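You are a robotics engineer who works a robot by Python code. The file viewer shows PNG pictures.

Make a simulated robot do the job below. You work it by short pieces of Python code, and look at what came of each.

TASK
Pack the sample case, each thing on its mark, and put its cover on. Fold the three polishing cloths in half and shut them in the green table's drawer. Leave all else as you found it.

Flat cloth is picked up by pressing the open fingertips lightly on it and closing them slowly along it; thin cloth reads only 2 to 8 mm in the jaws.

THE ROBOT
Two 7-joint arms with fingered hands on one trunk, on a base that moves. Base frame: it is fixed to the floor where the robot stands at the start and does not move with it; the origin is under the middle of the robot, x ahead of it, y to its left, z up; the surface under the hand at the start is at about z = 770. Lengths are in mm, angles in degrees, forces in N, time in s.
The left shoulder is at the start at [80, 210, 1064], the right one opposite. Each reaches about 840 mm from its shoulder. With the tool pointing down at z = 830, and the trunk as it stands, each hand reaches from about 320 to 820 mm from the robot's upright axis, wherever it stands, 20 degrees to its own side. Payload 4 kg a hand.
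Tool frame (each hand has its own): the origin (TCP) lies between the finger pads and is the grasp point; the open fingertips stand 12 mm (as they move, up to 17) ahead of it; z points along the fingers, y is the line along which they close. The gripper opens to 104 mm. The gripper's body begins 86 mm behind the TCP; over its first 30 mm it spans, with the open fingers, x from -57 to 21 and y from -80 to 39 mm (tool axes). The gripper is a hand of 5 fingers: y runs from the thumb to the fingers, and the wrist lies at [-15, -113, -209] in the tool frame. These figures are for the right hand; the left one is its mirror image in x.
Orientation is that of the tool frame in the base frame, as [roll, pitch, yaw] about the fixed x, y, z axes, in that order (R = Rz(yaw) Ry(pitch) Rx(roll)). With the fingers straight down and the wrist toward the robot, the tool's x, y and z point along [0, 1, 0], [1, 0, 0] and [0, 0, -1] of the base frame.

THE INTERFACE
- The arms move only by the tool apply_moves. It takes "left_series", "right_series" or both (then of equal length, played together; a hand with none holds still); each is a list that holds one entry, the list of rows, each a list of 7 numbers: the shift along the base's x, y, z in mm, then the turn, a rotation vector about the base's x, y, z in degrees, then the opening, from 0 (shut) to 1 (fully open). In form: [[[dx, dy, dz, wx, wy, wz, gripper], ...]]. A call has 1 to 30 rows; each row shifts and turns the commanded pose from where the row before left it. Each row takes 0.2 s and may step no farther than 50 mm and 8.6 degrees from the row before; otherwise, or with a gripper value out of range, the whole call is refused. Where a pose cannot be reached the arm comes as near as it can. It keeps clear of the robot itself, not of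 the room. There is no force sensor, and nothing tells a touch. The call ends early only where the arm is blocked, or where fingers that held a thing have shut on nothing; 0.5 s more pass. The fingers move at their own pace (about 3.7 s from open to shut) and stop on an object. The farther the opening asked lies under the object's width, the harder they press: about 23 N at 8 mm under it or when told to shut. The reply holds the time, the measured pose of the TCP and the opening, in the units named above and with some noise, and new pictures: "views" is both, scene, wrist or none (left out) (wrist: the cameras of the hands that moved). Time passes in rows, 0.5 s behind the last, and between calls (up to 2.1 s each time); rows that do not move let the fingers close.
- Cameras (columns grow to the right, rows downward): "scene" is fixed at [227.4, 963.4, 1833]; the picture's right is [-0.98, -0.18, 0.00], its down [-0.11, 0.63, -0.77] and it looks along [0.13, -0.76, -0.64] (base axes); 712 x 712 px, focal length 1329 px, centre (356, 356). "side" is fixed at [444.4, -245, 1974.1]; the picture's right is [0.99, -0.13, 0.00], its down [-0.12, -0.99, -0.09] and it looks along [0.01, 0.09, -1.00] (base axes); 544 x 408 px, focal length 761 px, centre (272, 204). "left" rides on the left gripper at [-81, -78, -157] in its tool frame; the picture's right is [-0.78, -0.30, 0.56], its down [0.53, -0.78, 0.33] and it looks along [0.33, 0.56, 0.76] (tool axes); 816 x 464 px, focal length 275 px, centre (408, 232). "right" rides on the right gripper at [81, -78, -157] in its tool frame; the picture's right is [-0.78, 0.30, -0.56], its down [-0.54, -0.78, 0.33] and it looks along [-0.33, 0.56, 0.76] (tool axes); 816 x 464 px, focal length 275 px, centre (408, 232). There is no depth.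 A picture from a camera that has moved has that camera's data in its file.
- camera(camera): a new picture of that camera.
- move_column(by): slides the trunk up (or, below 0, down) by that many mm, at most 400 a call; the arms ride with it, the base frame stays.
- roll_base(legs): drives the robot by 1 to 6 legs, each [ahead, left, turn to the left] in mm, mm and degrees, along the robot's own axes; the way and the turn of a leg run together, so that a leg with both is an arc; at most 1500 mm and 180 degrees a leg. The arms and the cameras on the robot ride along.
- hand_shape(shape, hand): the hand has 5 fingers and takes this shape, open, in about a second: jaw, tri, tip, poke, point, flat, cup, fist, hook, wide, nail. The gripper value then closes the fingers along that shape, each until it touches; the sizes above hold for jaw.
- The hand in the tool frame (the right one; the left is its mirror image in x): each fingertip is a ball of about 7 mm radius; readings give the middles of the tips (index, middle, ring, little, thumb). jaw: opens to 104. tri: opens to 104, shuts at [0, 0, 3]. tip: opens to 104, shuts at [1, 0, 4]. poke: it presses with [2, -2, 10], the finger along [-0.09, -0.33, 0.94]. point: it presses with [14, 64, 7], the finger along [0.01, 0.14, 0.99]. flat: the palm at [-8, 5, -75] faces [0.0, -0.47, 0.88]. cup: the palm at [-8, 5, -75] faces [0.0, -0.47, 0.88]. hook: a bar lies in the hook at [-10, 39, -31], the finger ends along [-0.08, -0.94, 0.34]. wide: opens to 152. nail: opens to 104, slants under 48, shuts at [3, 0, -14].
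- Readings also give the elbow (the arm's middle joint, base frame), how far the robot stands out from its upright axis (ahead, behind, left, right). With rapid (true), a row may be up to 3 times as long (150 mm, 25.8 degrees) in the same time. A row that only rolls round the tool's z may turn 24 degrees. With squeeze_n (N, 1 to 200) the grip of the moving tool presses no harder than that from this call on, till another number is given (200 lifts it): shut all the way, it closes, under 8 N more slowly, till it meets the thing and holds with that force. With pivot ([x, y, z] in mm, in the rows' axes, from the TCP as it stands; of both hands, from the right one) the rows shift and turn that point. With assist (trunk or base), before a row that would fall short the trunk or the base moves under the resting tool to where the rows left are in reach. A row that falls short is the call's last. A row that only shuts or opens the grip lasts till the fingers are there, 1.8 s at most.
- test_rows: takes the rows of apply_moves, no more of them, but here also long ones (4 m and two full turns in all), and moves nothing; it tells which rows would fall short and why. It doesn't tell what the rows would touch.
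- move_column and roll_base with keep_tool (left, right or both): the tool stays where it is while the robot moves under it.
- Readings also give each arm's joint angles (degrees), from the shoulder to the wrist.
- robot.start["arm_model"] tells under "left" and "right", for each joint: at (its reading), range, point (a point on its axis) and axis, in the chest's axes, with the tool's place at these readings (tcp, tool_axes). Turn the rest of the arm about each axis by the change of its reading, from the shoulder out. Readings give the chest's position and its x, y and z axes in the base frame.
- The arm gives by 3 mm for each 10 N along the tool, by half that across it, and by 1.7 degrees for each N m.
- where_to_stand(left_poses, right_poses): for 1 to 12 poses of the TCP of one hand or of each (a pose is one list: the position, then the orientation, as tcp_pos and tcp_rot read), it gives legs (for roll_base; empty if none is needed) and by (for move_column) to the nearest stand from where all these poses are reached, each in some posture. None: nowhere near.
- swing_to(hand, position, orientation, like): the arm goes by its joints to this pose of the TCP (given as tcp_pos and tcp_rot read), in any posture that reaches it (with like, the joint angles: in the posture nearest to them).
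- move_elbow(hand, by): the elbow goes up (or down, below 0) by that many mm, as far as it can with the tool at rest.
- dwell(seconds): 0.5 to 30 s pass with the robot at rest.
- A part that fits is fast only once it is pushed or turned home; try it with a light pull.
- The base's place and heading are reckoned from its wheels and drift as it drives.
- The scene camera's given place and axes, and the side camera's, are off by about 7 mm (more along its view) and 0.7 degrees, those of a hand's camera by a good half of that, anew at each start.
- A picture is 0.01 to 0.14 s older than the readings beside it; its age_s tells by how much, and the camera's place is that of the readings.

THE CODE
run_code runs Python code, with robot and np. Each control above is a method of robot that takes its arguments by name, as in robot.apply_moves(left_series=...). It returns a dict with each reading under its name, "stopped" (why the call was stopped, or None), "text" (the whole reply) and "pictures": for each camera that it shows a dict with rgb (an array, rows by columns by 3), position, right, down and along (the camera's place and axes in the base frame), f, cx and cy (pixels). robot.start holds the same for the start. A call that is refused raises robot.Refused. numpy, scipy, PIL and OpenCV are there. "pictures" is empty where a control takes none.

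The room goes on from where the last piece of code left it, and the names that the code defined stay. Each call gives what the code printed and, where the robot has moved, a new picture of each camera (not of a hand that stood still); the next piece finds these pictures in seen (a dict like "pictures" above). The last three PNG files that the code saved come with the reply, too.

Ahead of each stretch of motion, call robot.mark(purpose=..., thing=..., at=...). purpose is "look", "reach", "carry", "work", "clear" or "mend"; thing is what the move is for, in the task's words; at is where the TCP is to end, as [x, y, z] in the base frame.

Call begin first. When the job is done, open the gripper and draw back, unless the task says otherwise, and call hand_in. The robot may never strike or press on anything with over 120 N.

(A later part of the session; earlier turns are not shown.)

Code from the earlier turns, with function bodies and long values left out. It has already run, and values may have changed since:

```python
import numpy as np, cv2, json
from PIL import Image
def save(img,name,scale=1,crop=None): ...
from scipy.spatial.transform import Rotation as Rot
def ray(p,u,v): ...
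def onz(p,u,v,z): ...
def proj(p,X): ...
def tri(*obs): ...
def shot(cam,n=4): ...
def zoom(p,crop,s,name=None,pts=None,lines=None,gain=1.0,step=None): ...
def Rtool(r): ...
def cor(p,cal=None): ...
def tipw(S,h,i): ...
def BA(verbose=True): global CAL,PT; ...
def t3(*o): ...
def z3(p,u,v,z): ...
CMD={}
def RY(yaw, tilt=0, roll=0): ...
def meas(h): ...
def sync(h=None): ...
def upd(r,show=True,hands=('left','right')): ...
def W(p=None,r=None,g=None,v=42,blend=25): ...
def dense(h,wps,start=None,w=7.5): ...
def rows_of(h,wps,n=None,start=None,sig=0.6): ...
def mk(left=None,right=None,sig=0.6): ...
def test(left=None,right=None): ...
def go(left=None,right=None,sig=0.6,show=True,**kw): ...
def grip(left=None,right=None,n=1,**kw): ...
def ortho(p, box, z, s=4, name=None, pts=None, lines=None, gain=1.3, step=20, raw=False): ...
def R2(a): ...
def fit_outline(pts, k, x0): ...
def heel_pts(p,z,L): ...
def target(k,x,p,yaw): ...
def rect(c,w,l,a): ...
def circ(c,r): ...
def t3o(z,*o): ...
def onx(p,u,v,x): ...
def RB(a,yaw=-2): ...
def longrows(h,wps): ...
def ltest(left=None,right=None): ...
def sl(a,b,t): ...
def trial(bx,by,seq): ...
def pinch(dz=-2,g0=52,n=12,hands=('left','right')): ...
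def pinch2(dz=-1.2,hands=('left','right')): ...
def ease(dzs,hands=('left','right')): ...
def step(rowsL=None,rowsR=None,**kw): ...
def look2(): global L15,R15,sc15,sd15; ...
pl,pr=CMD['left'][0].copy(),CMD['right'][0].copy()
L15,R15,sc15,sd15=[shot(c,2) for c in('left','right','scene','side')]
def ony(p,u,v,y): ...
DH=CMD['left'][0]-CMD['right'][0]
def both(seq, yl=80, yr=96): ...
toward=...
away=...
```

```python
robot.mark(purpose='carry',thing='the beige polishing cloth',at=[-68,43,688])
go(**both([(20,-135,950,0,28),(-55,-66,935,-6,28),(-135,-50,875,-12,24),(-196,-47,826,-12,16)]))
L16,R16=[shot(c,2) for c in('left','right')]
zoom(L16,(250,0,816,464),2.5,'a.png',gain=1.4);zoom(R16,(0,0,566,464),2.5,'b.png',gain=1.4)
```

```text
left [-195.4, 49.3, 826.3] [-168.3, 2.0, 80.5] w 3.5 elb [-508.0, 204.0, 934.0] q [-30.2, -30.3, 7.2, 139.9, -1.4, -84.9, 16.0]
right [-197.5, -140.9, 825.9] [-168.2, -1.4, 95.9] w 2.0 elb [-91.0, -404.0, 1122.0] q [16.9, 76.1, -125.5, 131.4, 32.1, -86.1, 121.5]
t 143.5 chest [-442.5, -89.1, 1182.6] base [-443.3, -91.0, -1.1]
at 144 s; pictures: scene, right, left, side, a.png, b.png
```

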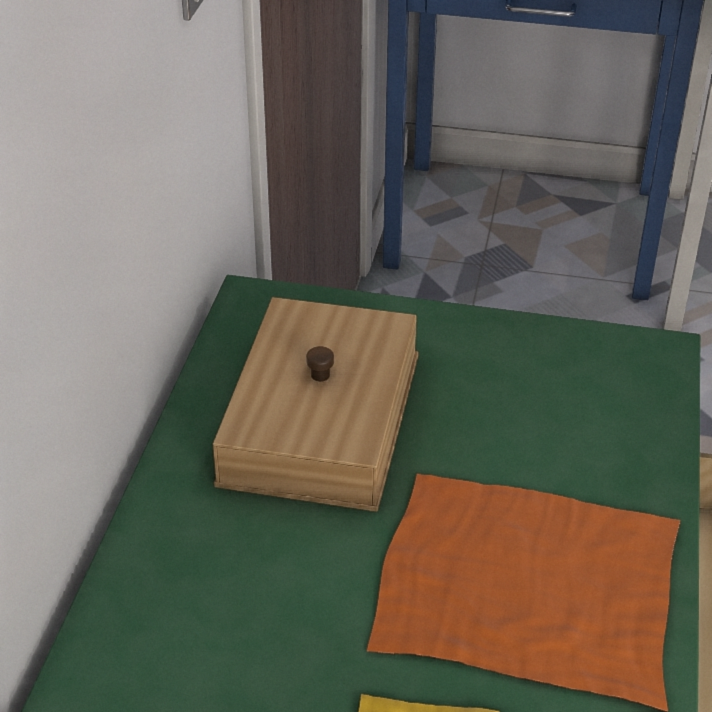

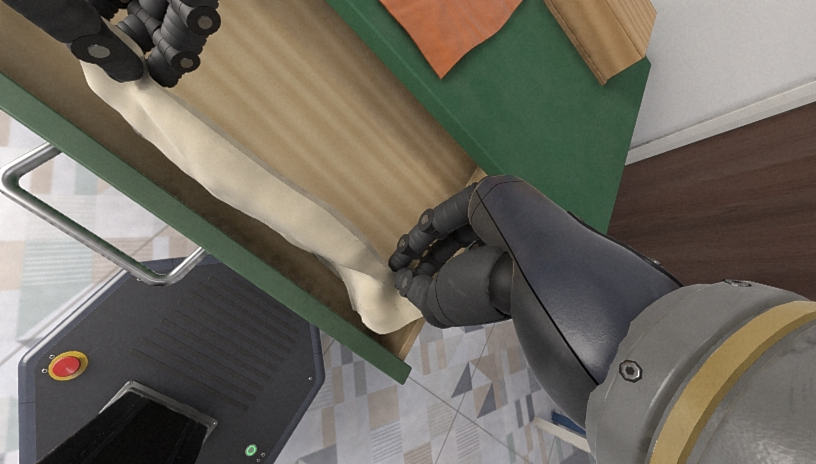

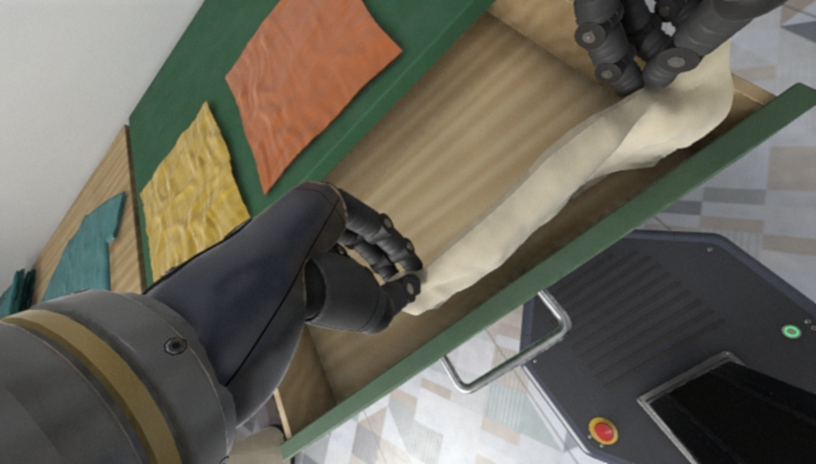

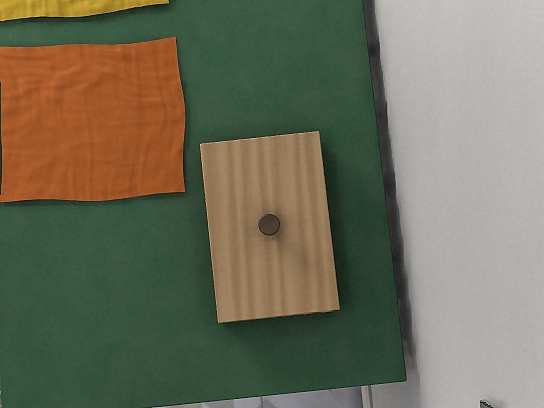

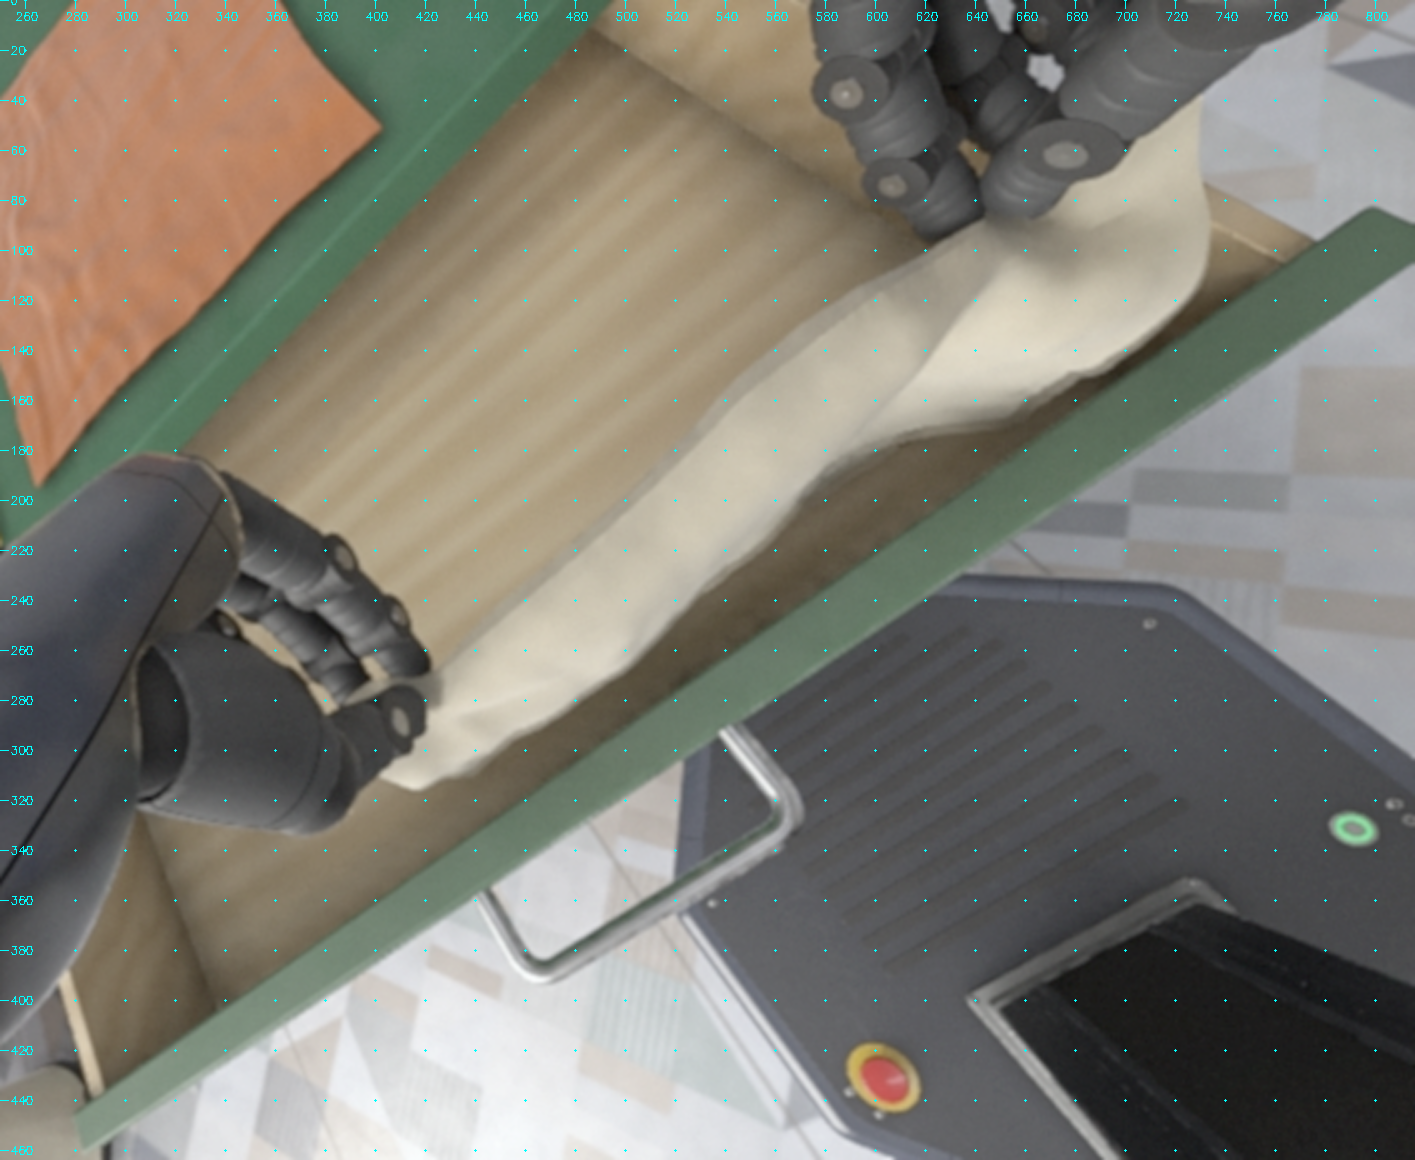

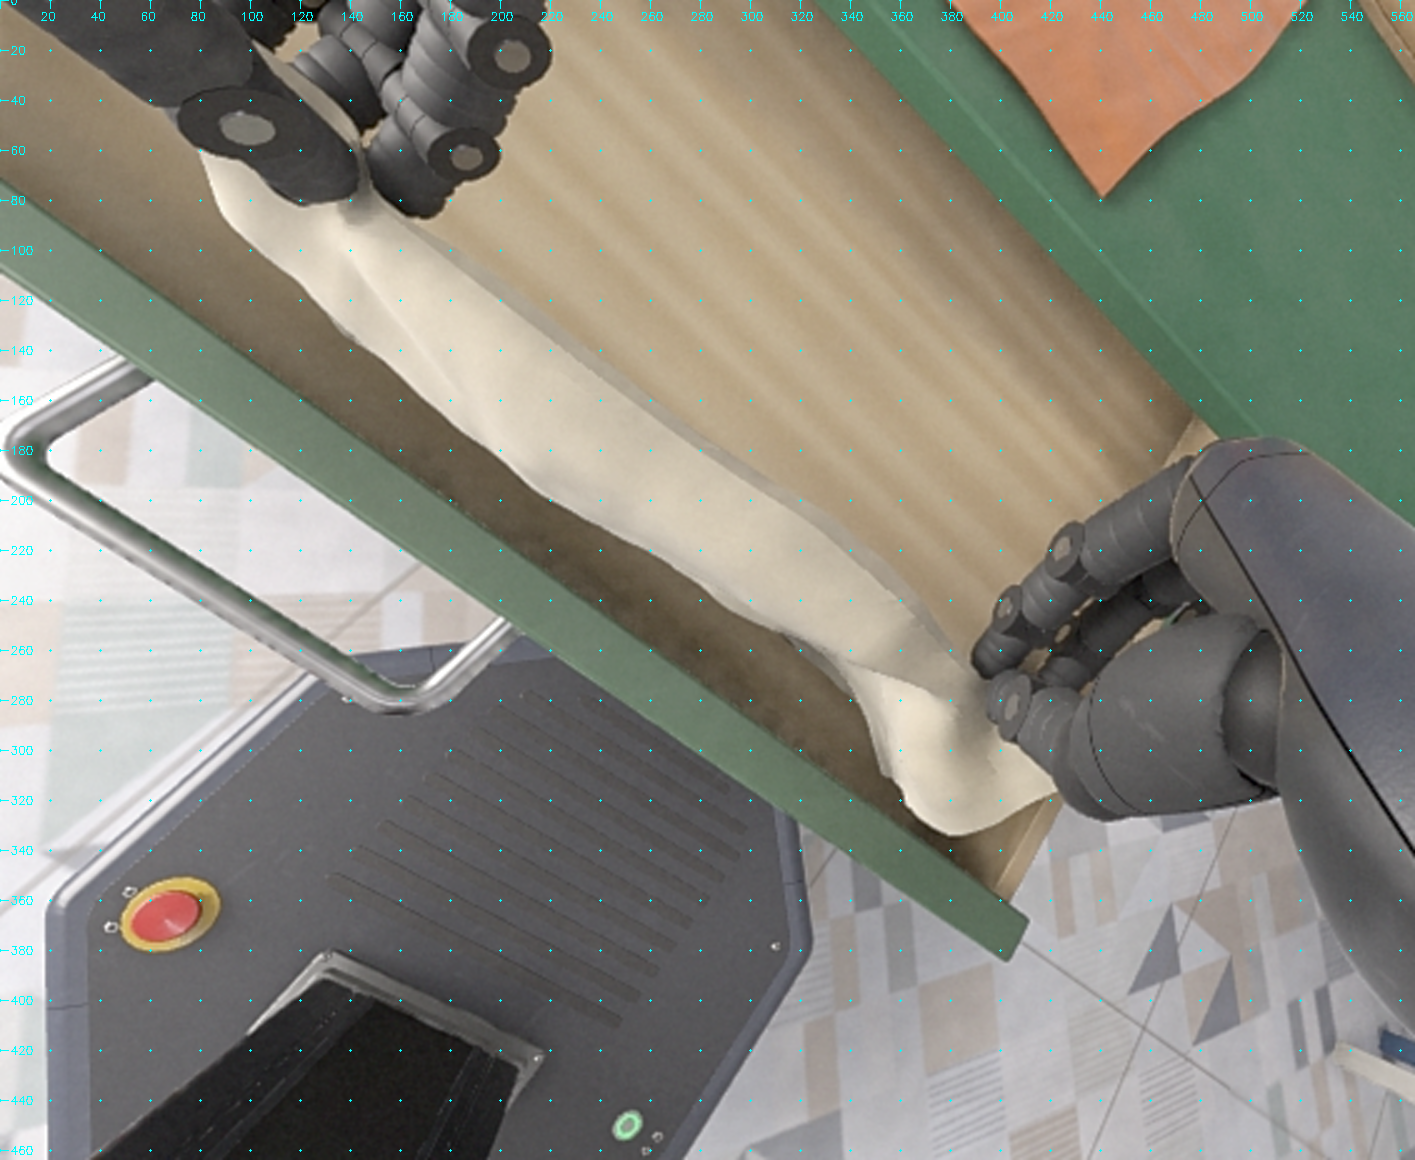

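```python
print('front corner',t3((L16,798.5,82.5),(R16,411.5,368.5)),'wall top',t3((L16,763,104),(R16,395,356)))
print('right wall top',z3(R16,478,168,730),z3(R16,395,356,730),z3(L16,763,104,730))
print('floor',ony(L16,520,31,-216),ony(L16,580,74,-213))
print('left wall top',z3(L16,275,390,730),z3(L16,291,436,730),'floor',z3(L16,312,336,662),z3(L16,336,402,662))
print('front inner',z3(R16,0,71,741),z3(R16,200,217,741),z3(L16,440,338,741),z3(L16,280,445,741))
print('table edge',z3(R16,352,0,770),z3(R16,500,170,770),z3(L16,480,0,770),z3(L16,310,178,770))
print('handle',t3((L16,569,326),(R16,159,283)),t3((L16,466,392),(R16,2,181)))
print('orange NR',t3((L16,403,51),(R16,441,79)),'NL',z3(L16,265.5,194.5,776),'FL',z3(L16,226,78,775))
```

```text
front corner (array([-238.4, -216.5,  758.4]), [0.2, 0.2]) wall top (array([-237.1, -191.8,  766. ]), [0.7, 0.7])
right wall top [  23.2 -188.   730. ] [-235.9 -210.6  730. ] [-234.  -217.9  730. ]
floor [  21.8 -216.   666.5] [ -81.9 -213.   660.1]
left wall top [-156.9  323.2  730. ] [-214.6  321.6  730. ] floor [-105.2  297.9  662. ] [-206.4  304.   662. ]
front inner [-224.5  141.2  741. ] [-230.4   -0.9  741. ] [-229.2   85.5  741. ] [-216.6  328.9  741. ]
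table edge [ 22.3  44.  770. ] [   5.9 -197.4  770. ] [   1.4 -161.2  770. ] [ 10.8 104.4 770. ]
handle (array([-282.2,  -11.6,  729.9]), [1.1, 1.1]) (array([-279.3,  100.7,  721.9]), [0.4, 0.4])
orange NR (array([ 16.9, -73.8, 786.9]), [0.7, 0.7]) NL [ 45.5 171.2 776. ] FL [327.2 146.6 775. ]
at 144 s; pictures: none, as the robot has not moved
```

```python
go(**both([(-194,-47,812,-12,14),(-168,-48,794,-12,14),(-90,-51,711,-12,16),(-70,-52,691,-12,10)]))
L16,R16=[shot(c,2) for c in('left','right')]
zoom(L16,(300,0,816,464),2.5,'a.png',gain=1.4);zoom(R16,(0,0,516,464),2.5,'b.png',gain=1.4)
```

```text
left [-69.1, 44.5, 691.1] [-168.2, 2.0, 80.5] w 3.5 elb [-425.0, 150.0, 891.0] q [-29.2, -9.7, 16.4, 100.9, 2.7, -66.1, 4.5]
right [-71.4, -145.9, 691.1] [-168.1, -1.3, 95.9] w 2.0 elb [-108.0, -421.0, 1087.0] q [21.6, 68.6, -132.5, 96.2, 27.0, -55.7, 105.5]
t 148.0 chest [-441.8, -89.3, 1183.4] base [-443.3, -91.0, -1.1]
at 148 s; pictures: scene, right, left, side, a.png, b.png
```

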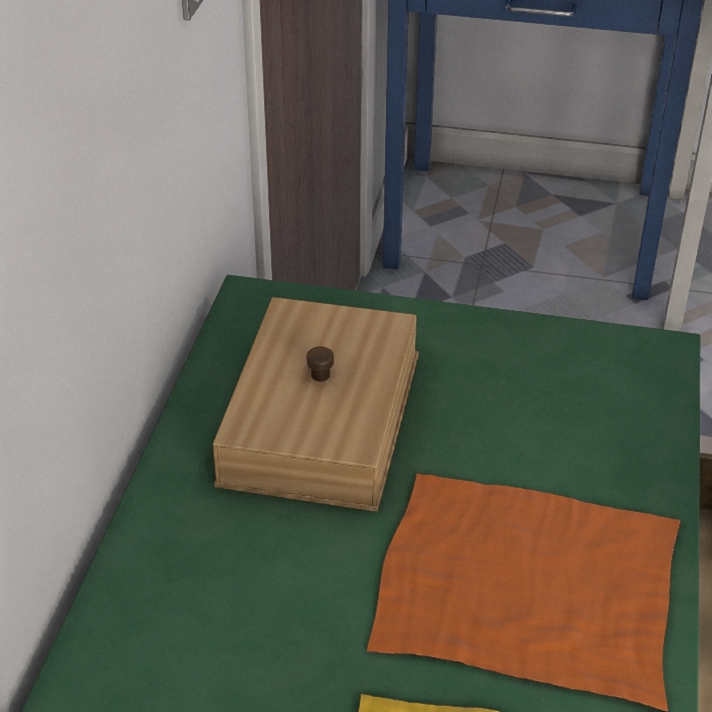

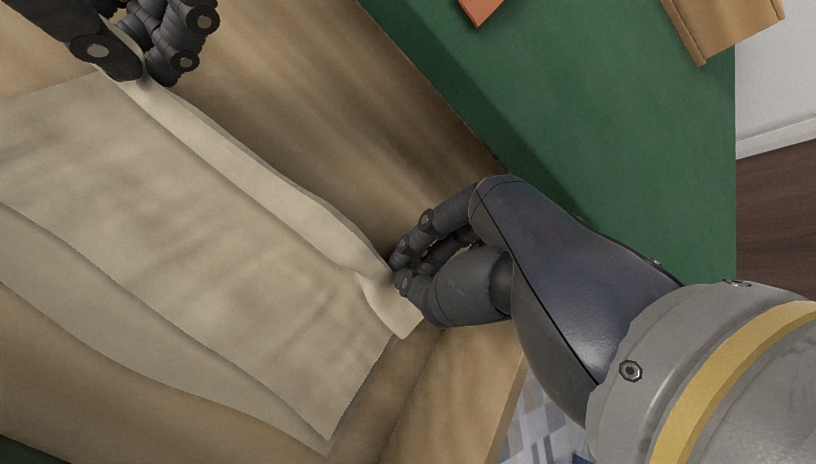

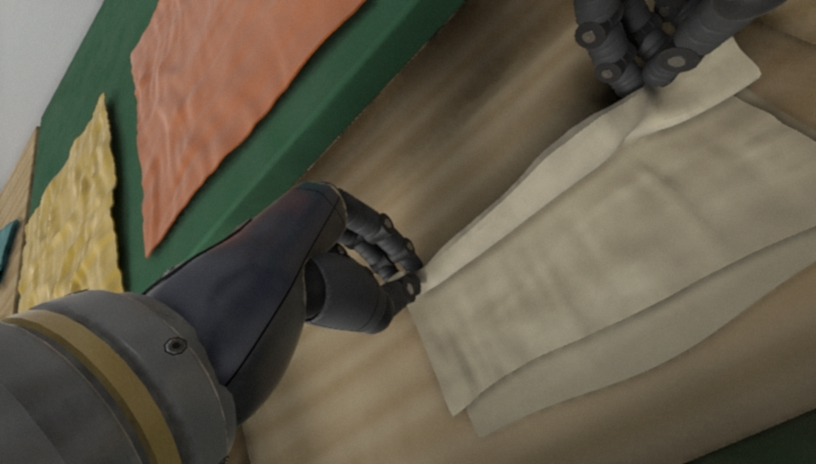

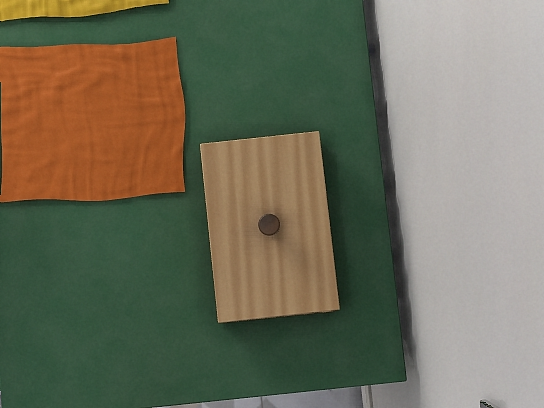

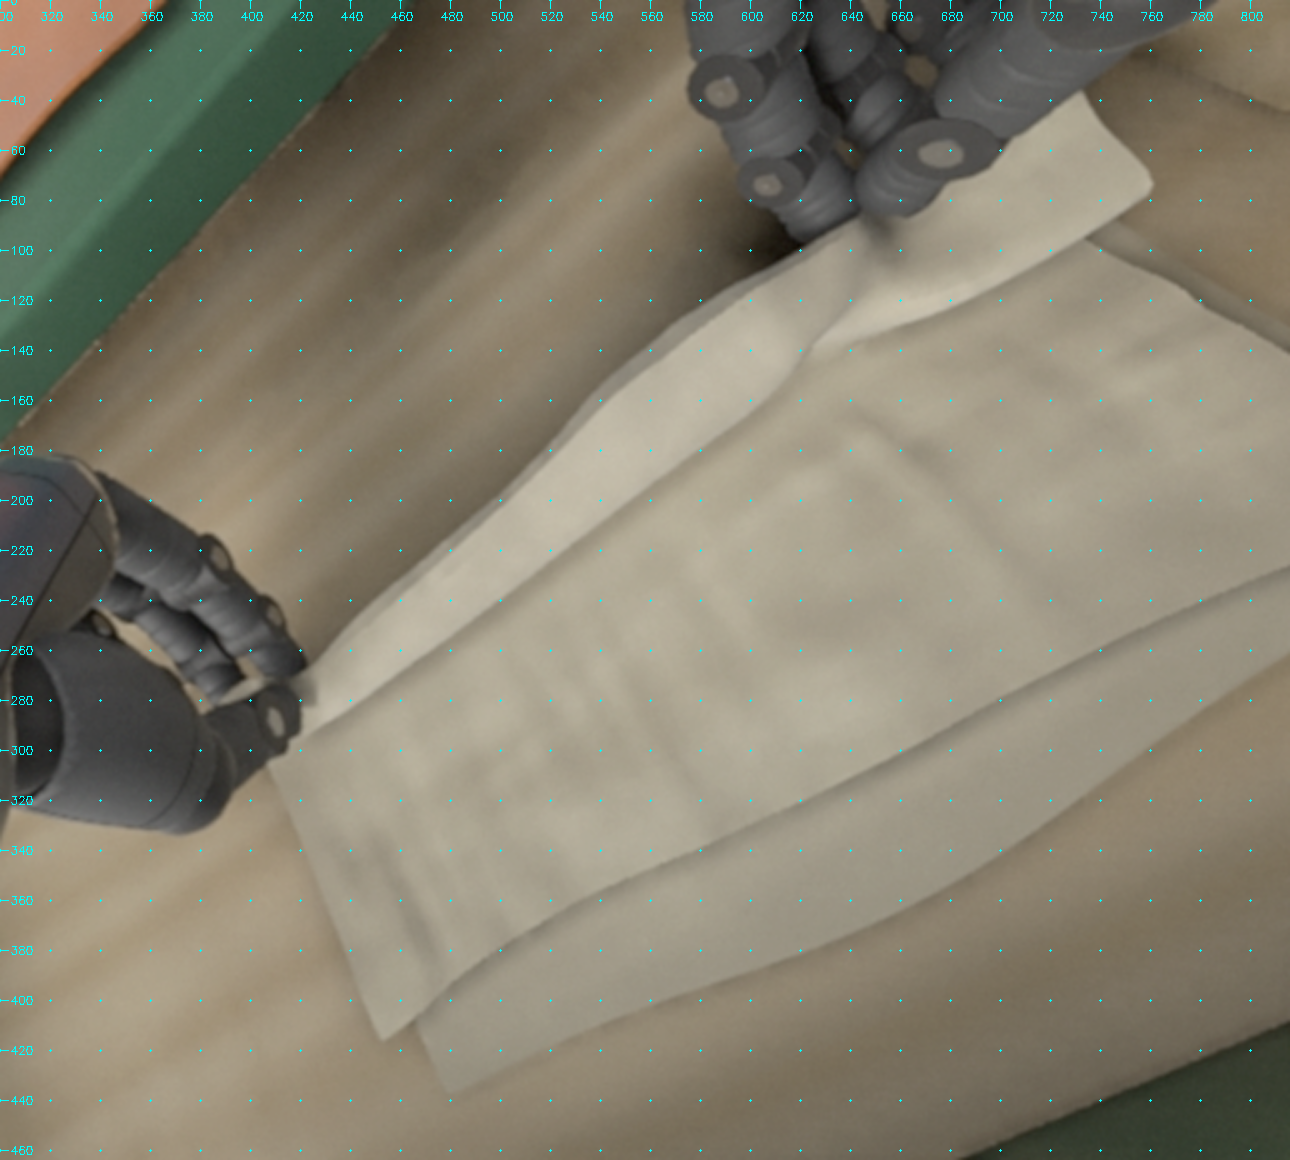

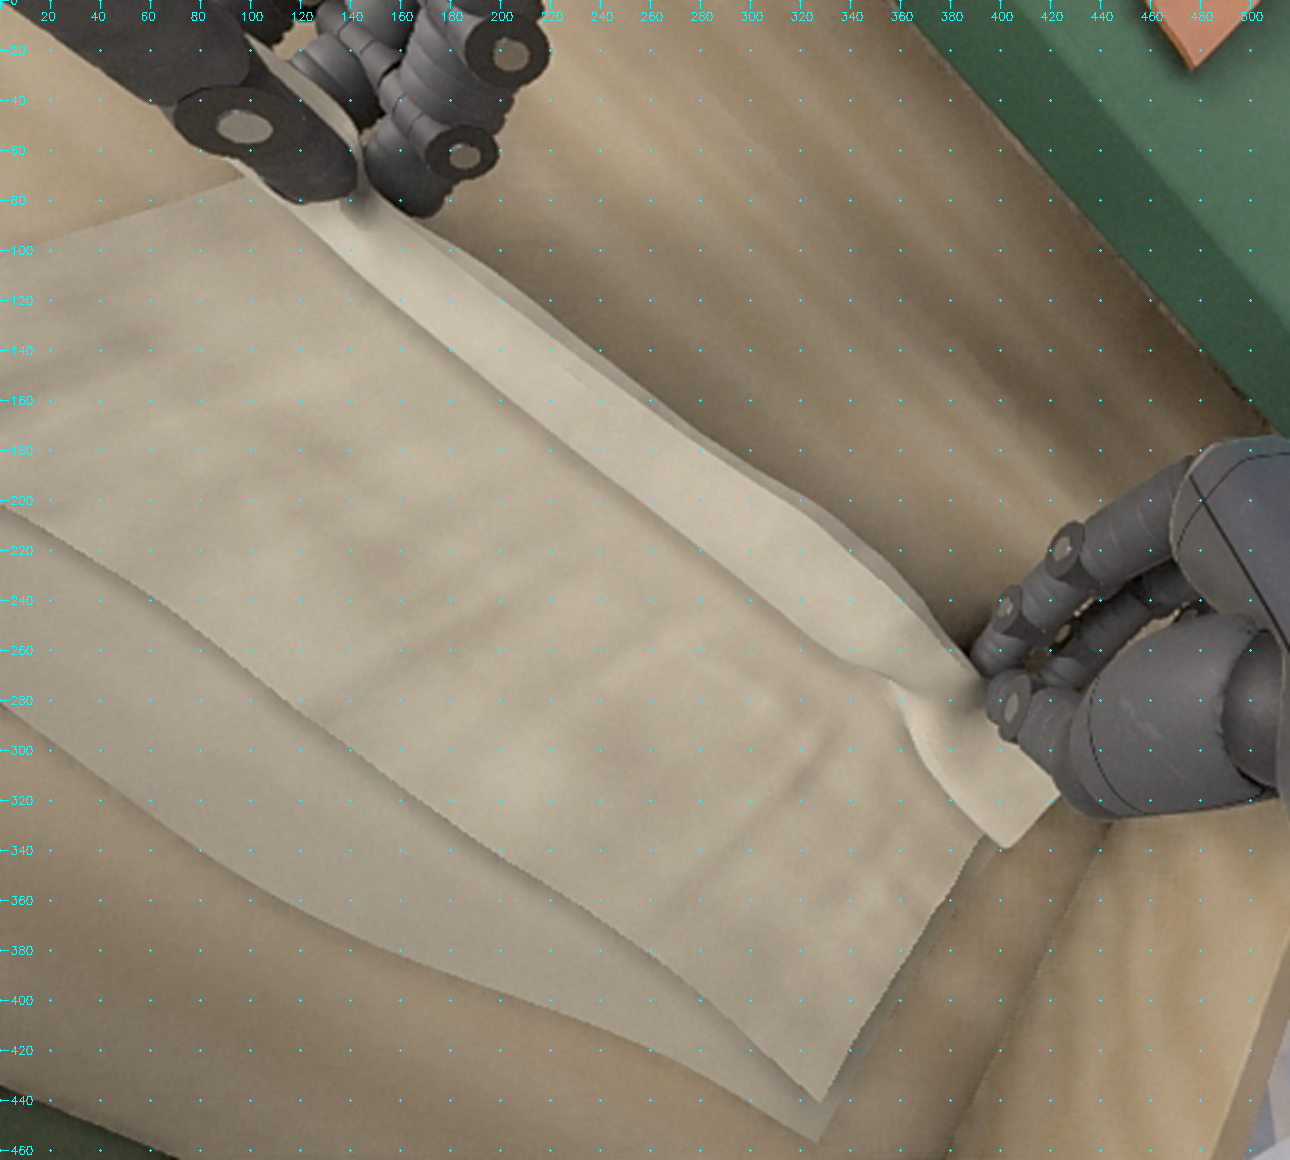

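```python
a=[ortho(p,(-250,20,-230,110),666,3,step=20,gain=1.4) for p in(L16,R16)];Image.fromarray(np.hstack(a)).save('a.png')
print('floor',ony(R16,378,463,-209),ony(R16,442,332,-212),ony(L16,815,45,-211))
```

```text
floor [-176.5 -209.   659.5] [ -76.9 -212.   657. ] [-104.1 -211.   659.6]
at 148 s; pictures: a.png
```

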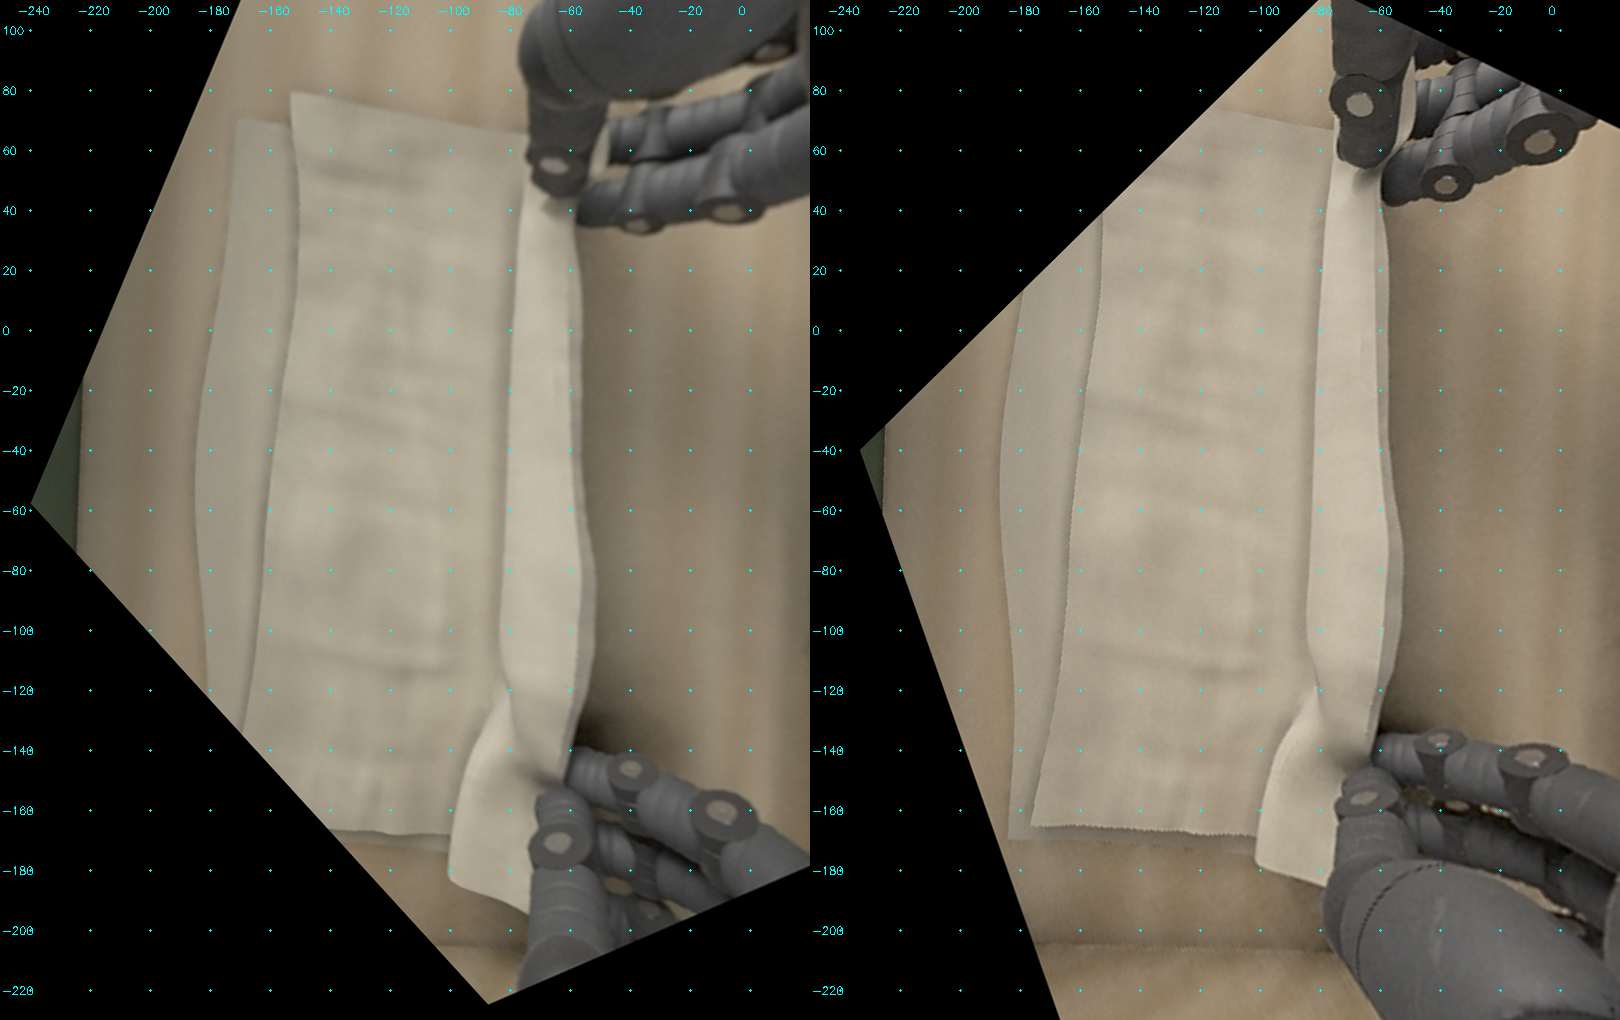

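```python
go(**both([(-58,-52,685,-3,8),(-51,-52,680,1,6)]))
L16,R16=[shot(c,2) for c in('left','right')]
a=[ortho(p,(-250,20,-230,110),664,2.5,step=20,gain=1.4) for p in(L16,R16)];Image.fromarray(np.hstack(a)).save('a.png')
robot.mark(purpose='clear',thing='the beige polishing cloth',at=[-75,43,800])
grip(left=30,right=30)
L16,R16=[shot(c,2) for c in('left','right')]
a=[ortho(p,(-250,20,-230,110),664,2.5,step=20,gain=1.4) for p in(L16,R16)];Image.fromarray(np.hstack(a)).save('b.png')
```

```text
left [-50.2, 43.8, 680.1] [178.9, 0.1, 80.0] w 3.5 elb [-452.0, 166.0, 900.0] q [-29.4, -16.0, 13.4, 99.3, -1.9, -45.9, 9.1]
right [-52.6, -145.9, 680.0] [179.1, 0.1, 96.1] w 2.0 elb [-122.0, -419.0, 1055.0] q [22.3, 61.9, -135.7, 94.6, 6.1, -63.0, 115.1]
t 149.5 chest [-441.9, -89.3, 1183.4] base [-443.3, -91.0, -1.1]
left [-50.4, 42.9, 679.7] [179.0, 0.1, 80.0] w 30.4 elb [-452.0, 166.0, 900.0] q [-29.4, -16.0, 13.2, 99.3, -2.1, -45.9, 9.4]
right [-51.6, -147.1, 679.6] [179.1, 0.1, 96.1] w 32.8 elb [-122.0, -419.0, 1055.0] q [22.5, 62.0, -135.8, 94.5, 6.1, -62.7, 115.0]
t 151.3 chest [-441.9, -89.3, 1183.4] base [-443.3, -91.0, -1.1]
[[-6.0, 22.1, 4.3], [11.5, 22.8, 3.9], [27.7, 23.4, -0.1], [42.2, 25.3, -12.3], [-0.3, -23.1, 2.5]]
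[[6.3, 21.9, 3.6], [-11.1, 21.9, 3.6], [-26.7, 22.6, 0.6], [-41.7, 24.1, -12.0], [0.3, -23.0, 2.4]]
at 151 s; pictures: scene, right, left, side, a.png, b.png
```

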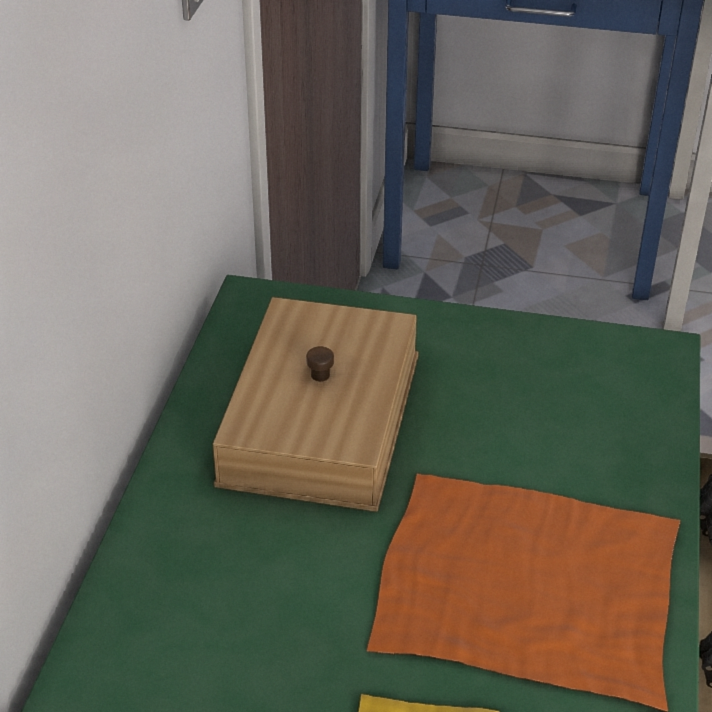

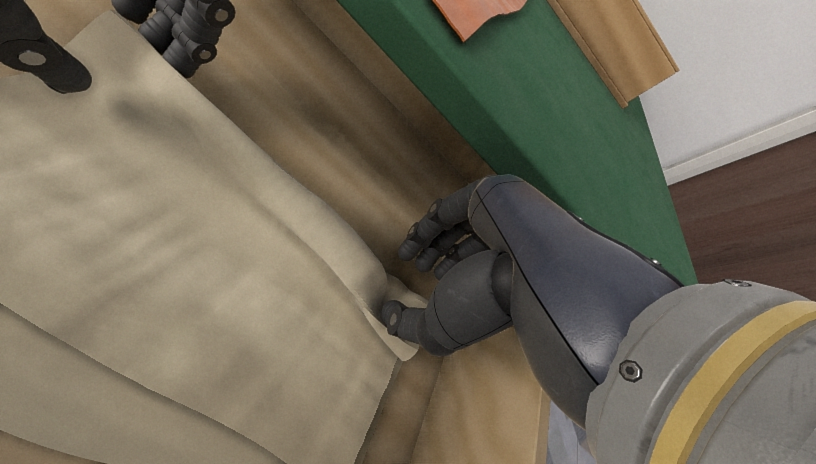

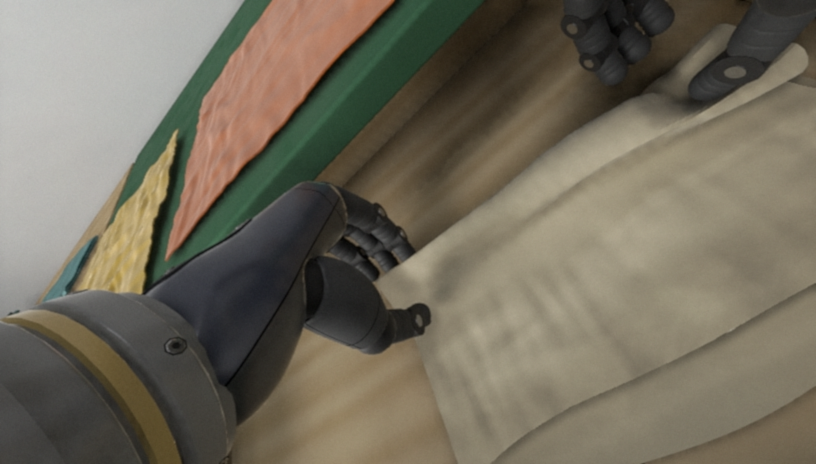

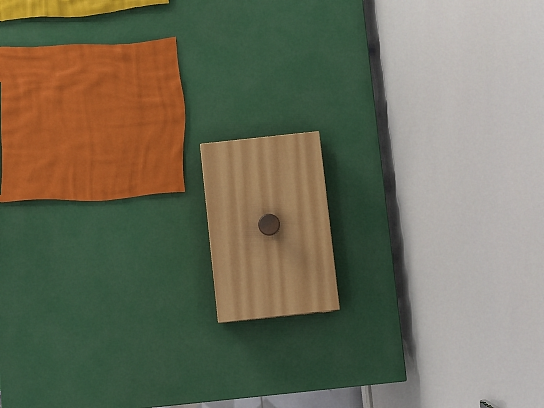

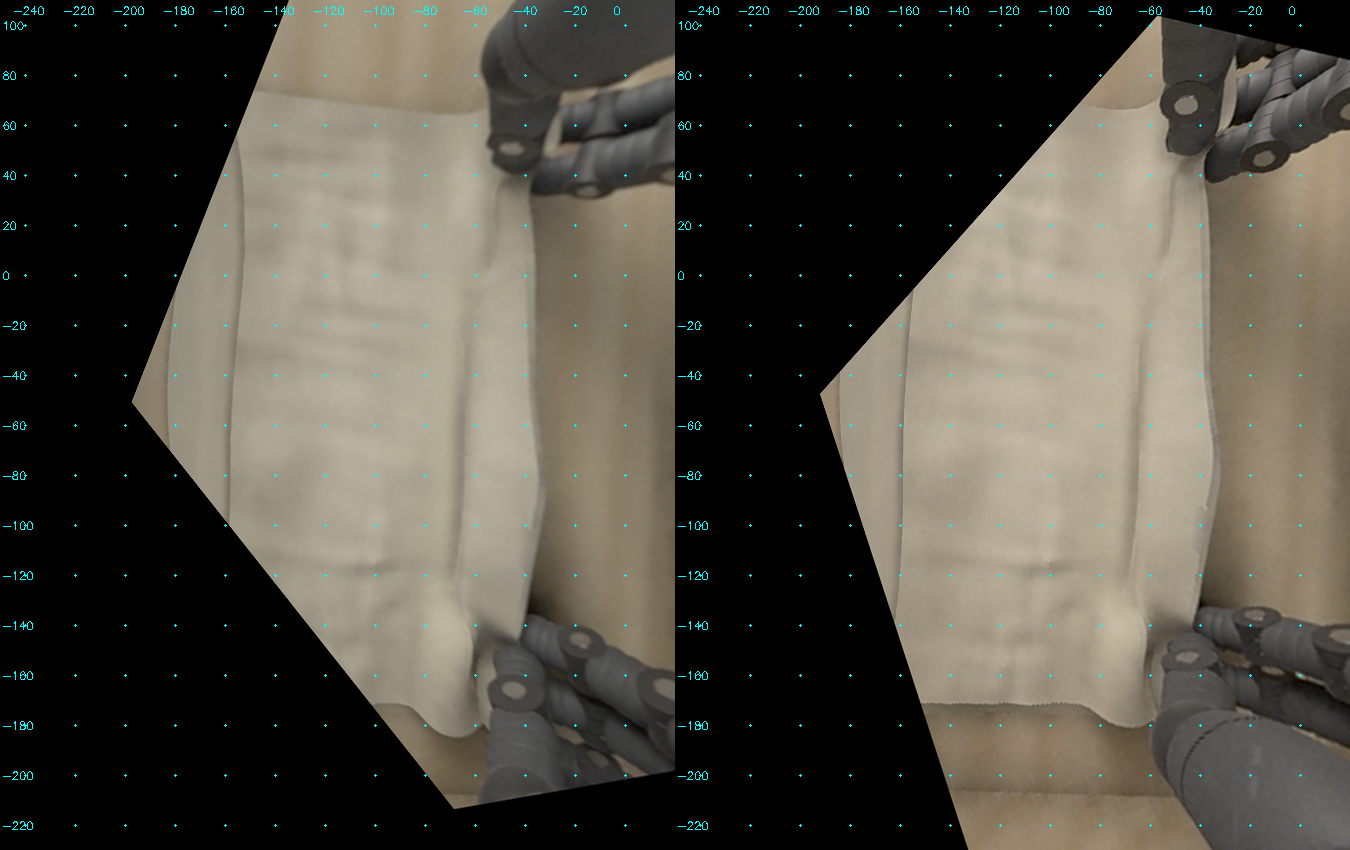

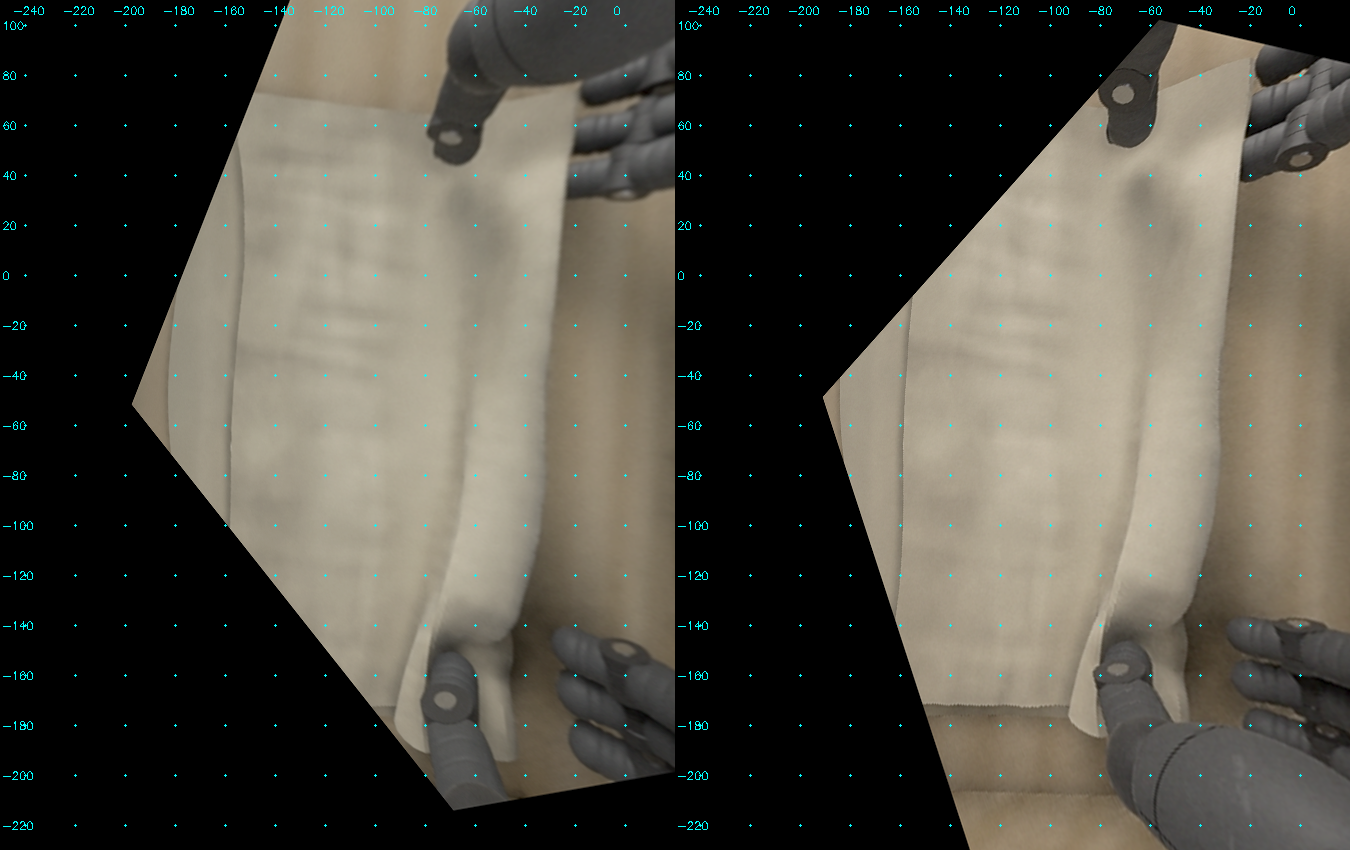

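```python
go(**both([(-54,-52,698,1,10),(-70,-52,715,0,14),(-85,-45,815,0,30)]))
L16,R16=[shot(c,3) for c in('left','right')]
a=[ortho(p,(-250,20,-230,110),664,3,step=20,gain=1.4) for p in(L16,R16)];Image.fromarray(np.hstack(a)).save('a.png')
```

```text
left [-83.9, 50.6, 815.4] [179.9, -0.1, 80.0] w 30.4 elb [-457.0, 168.0, 903.0] q [-28.7, -17.0, 14.1, 126.7, -0.4, -73.2, 7.1]
right [-85.0, -140.0, 815.1] [179.9, 0.0, 96.1] w 32.8 elb [-105.0, -436.0, 1121.0] q [23.7, 75.8, -124.4, 119.6, 21.4, -79.1, 110.1]
t 153.6 chest [-442.0, -89.3, 1184.1] base [-443.3, -91.0, -1.1]
at 154 s; pictures: scene, right, left, side, a.png
```

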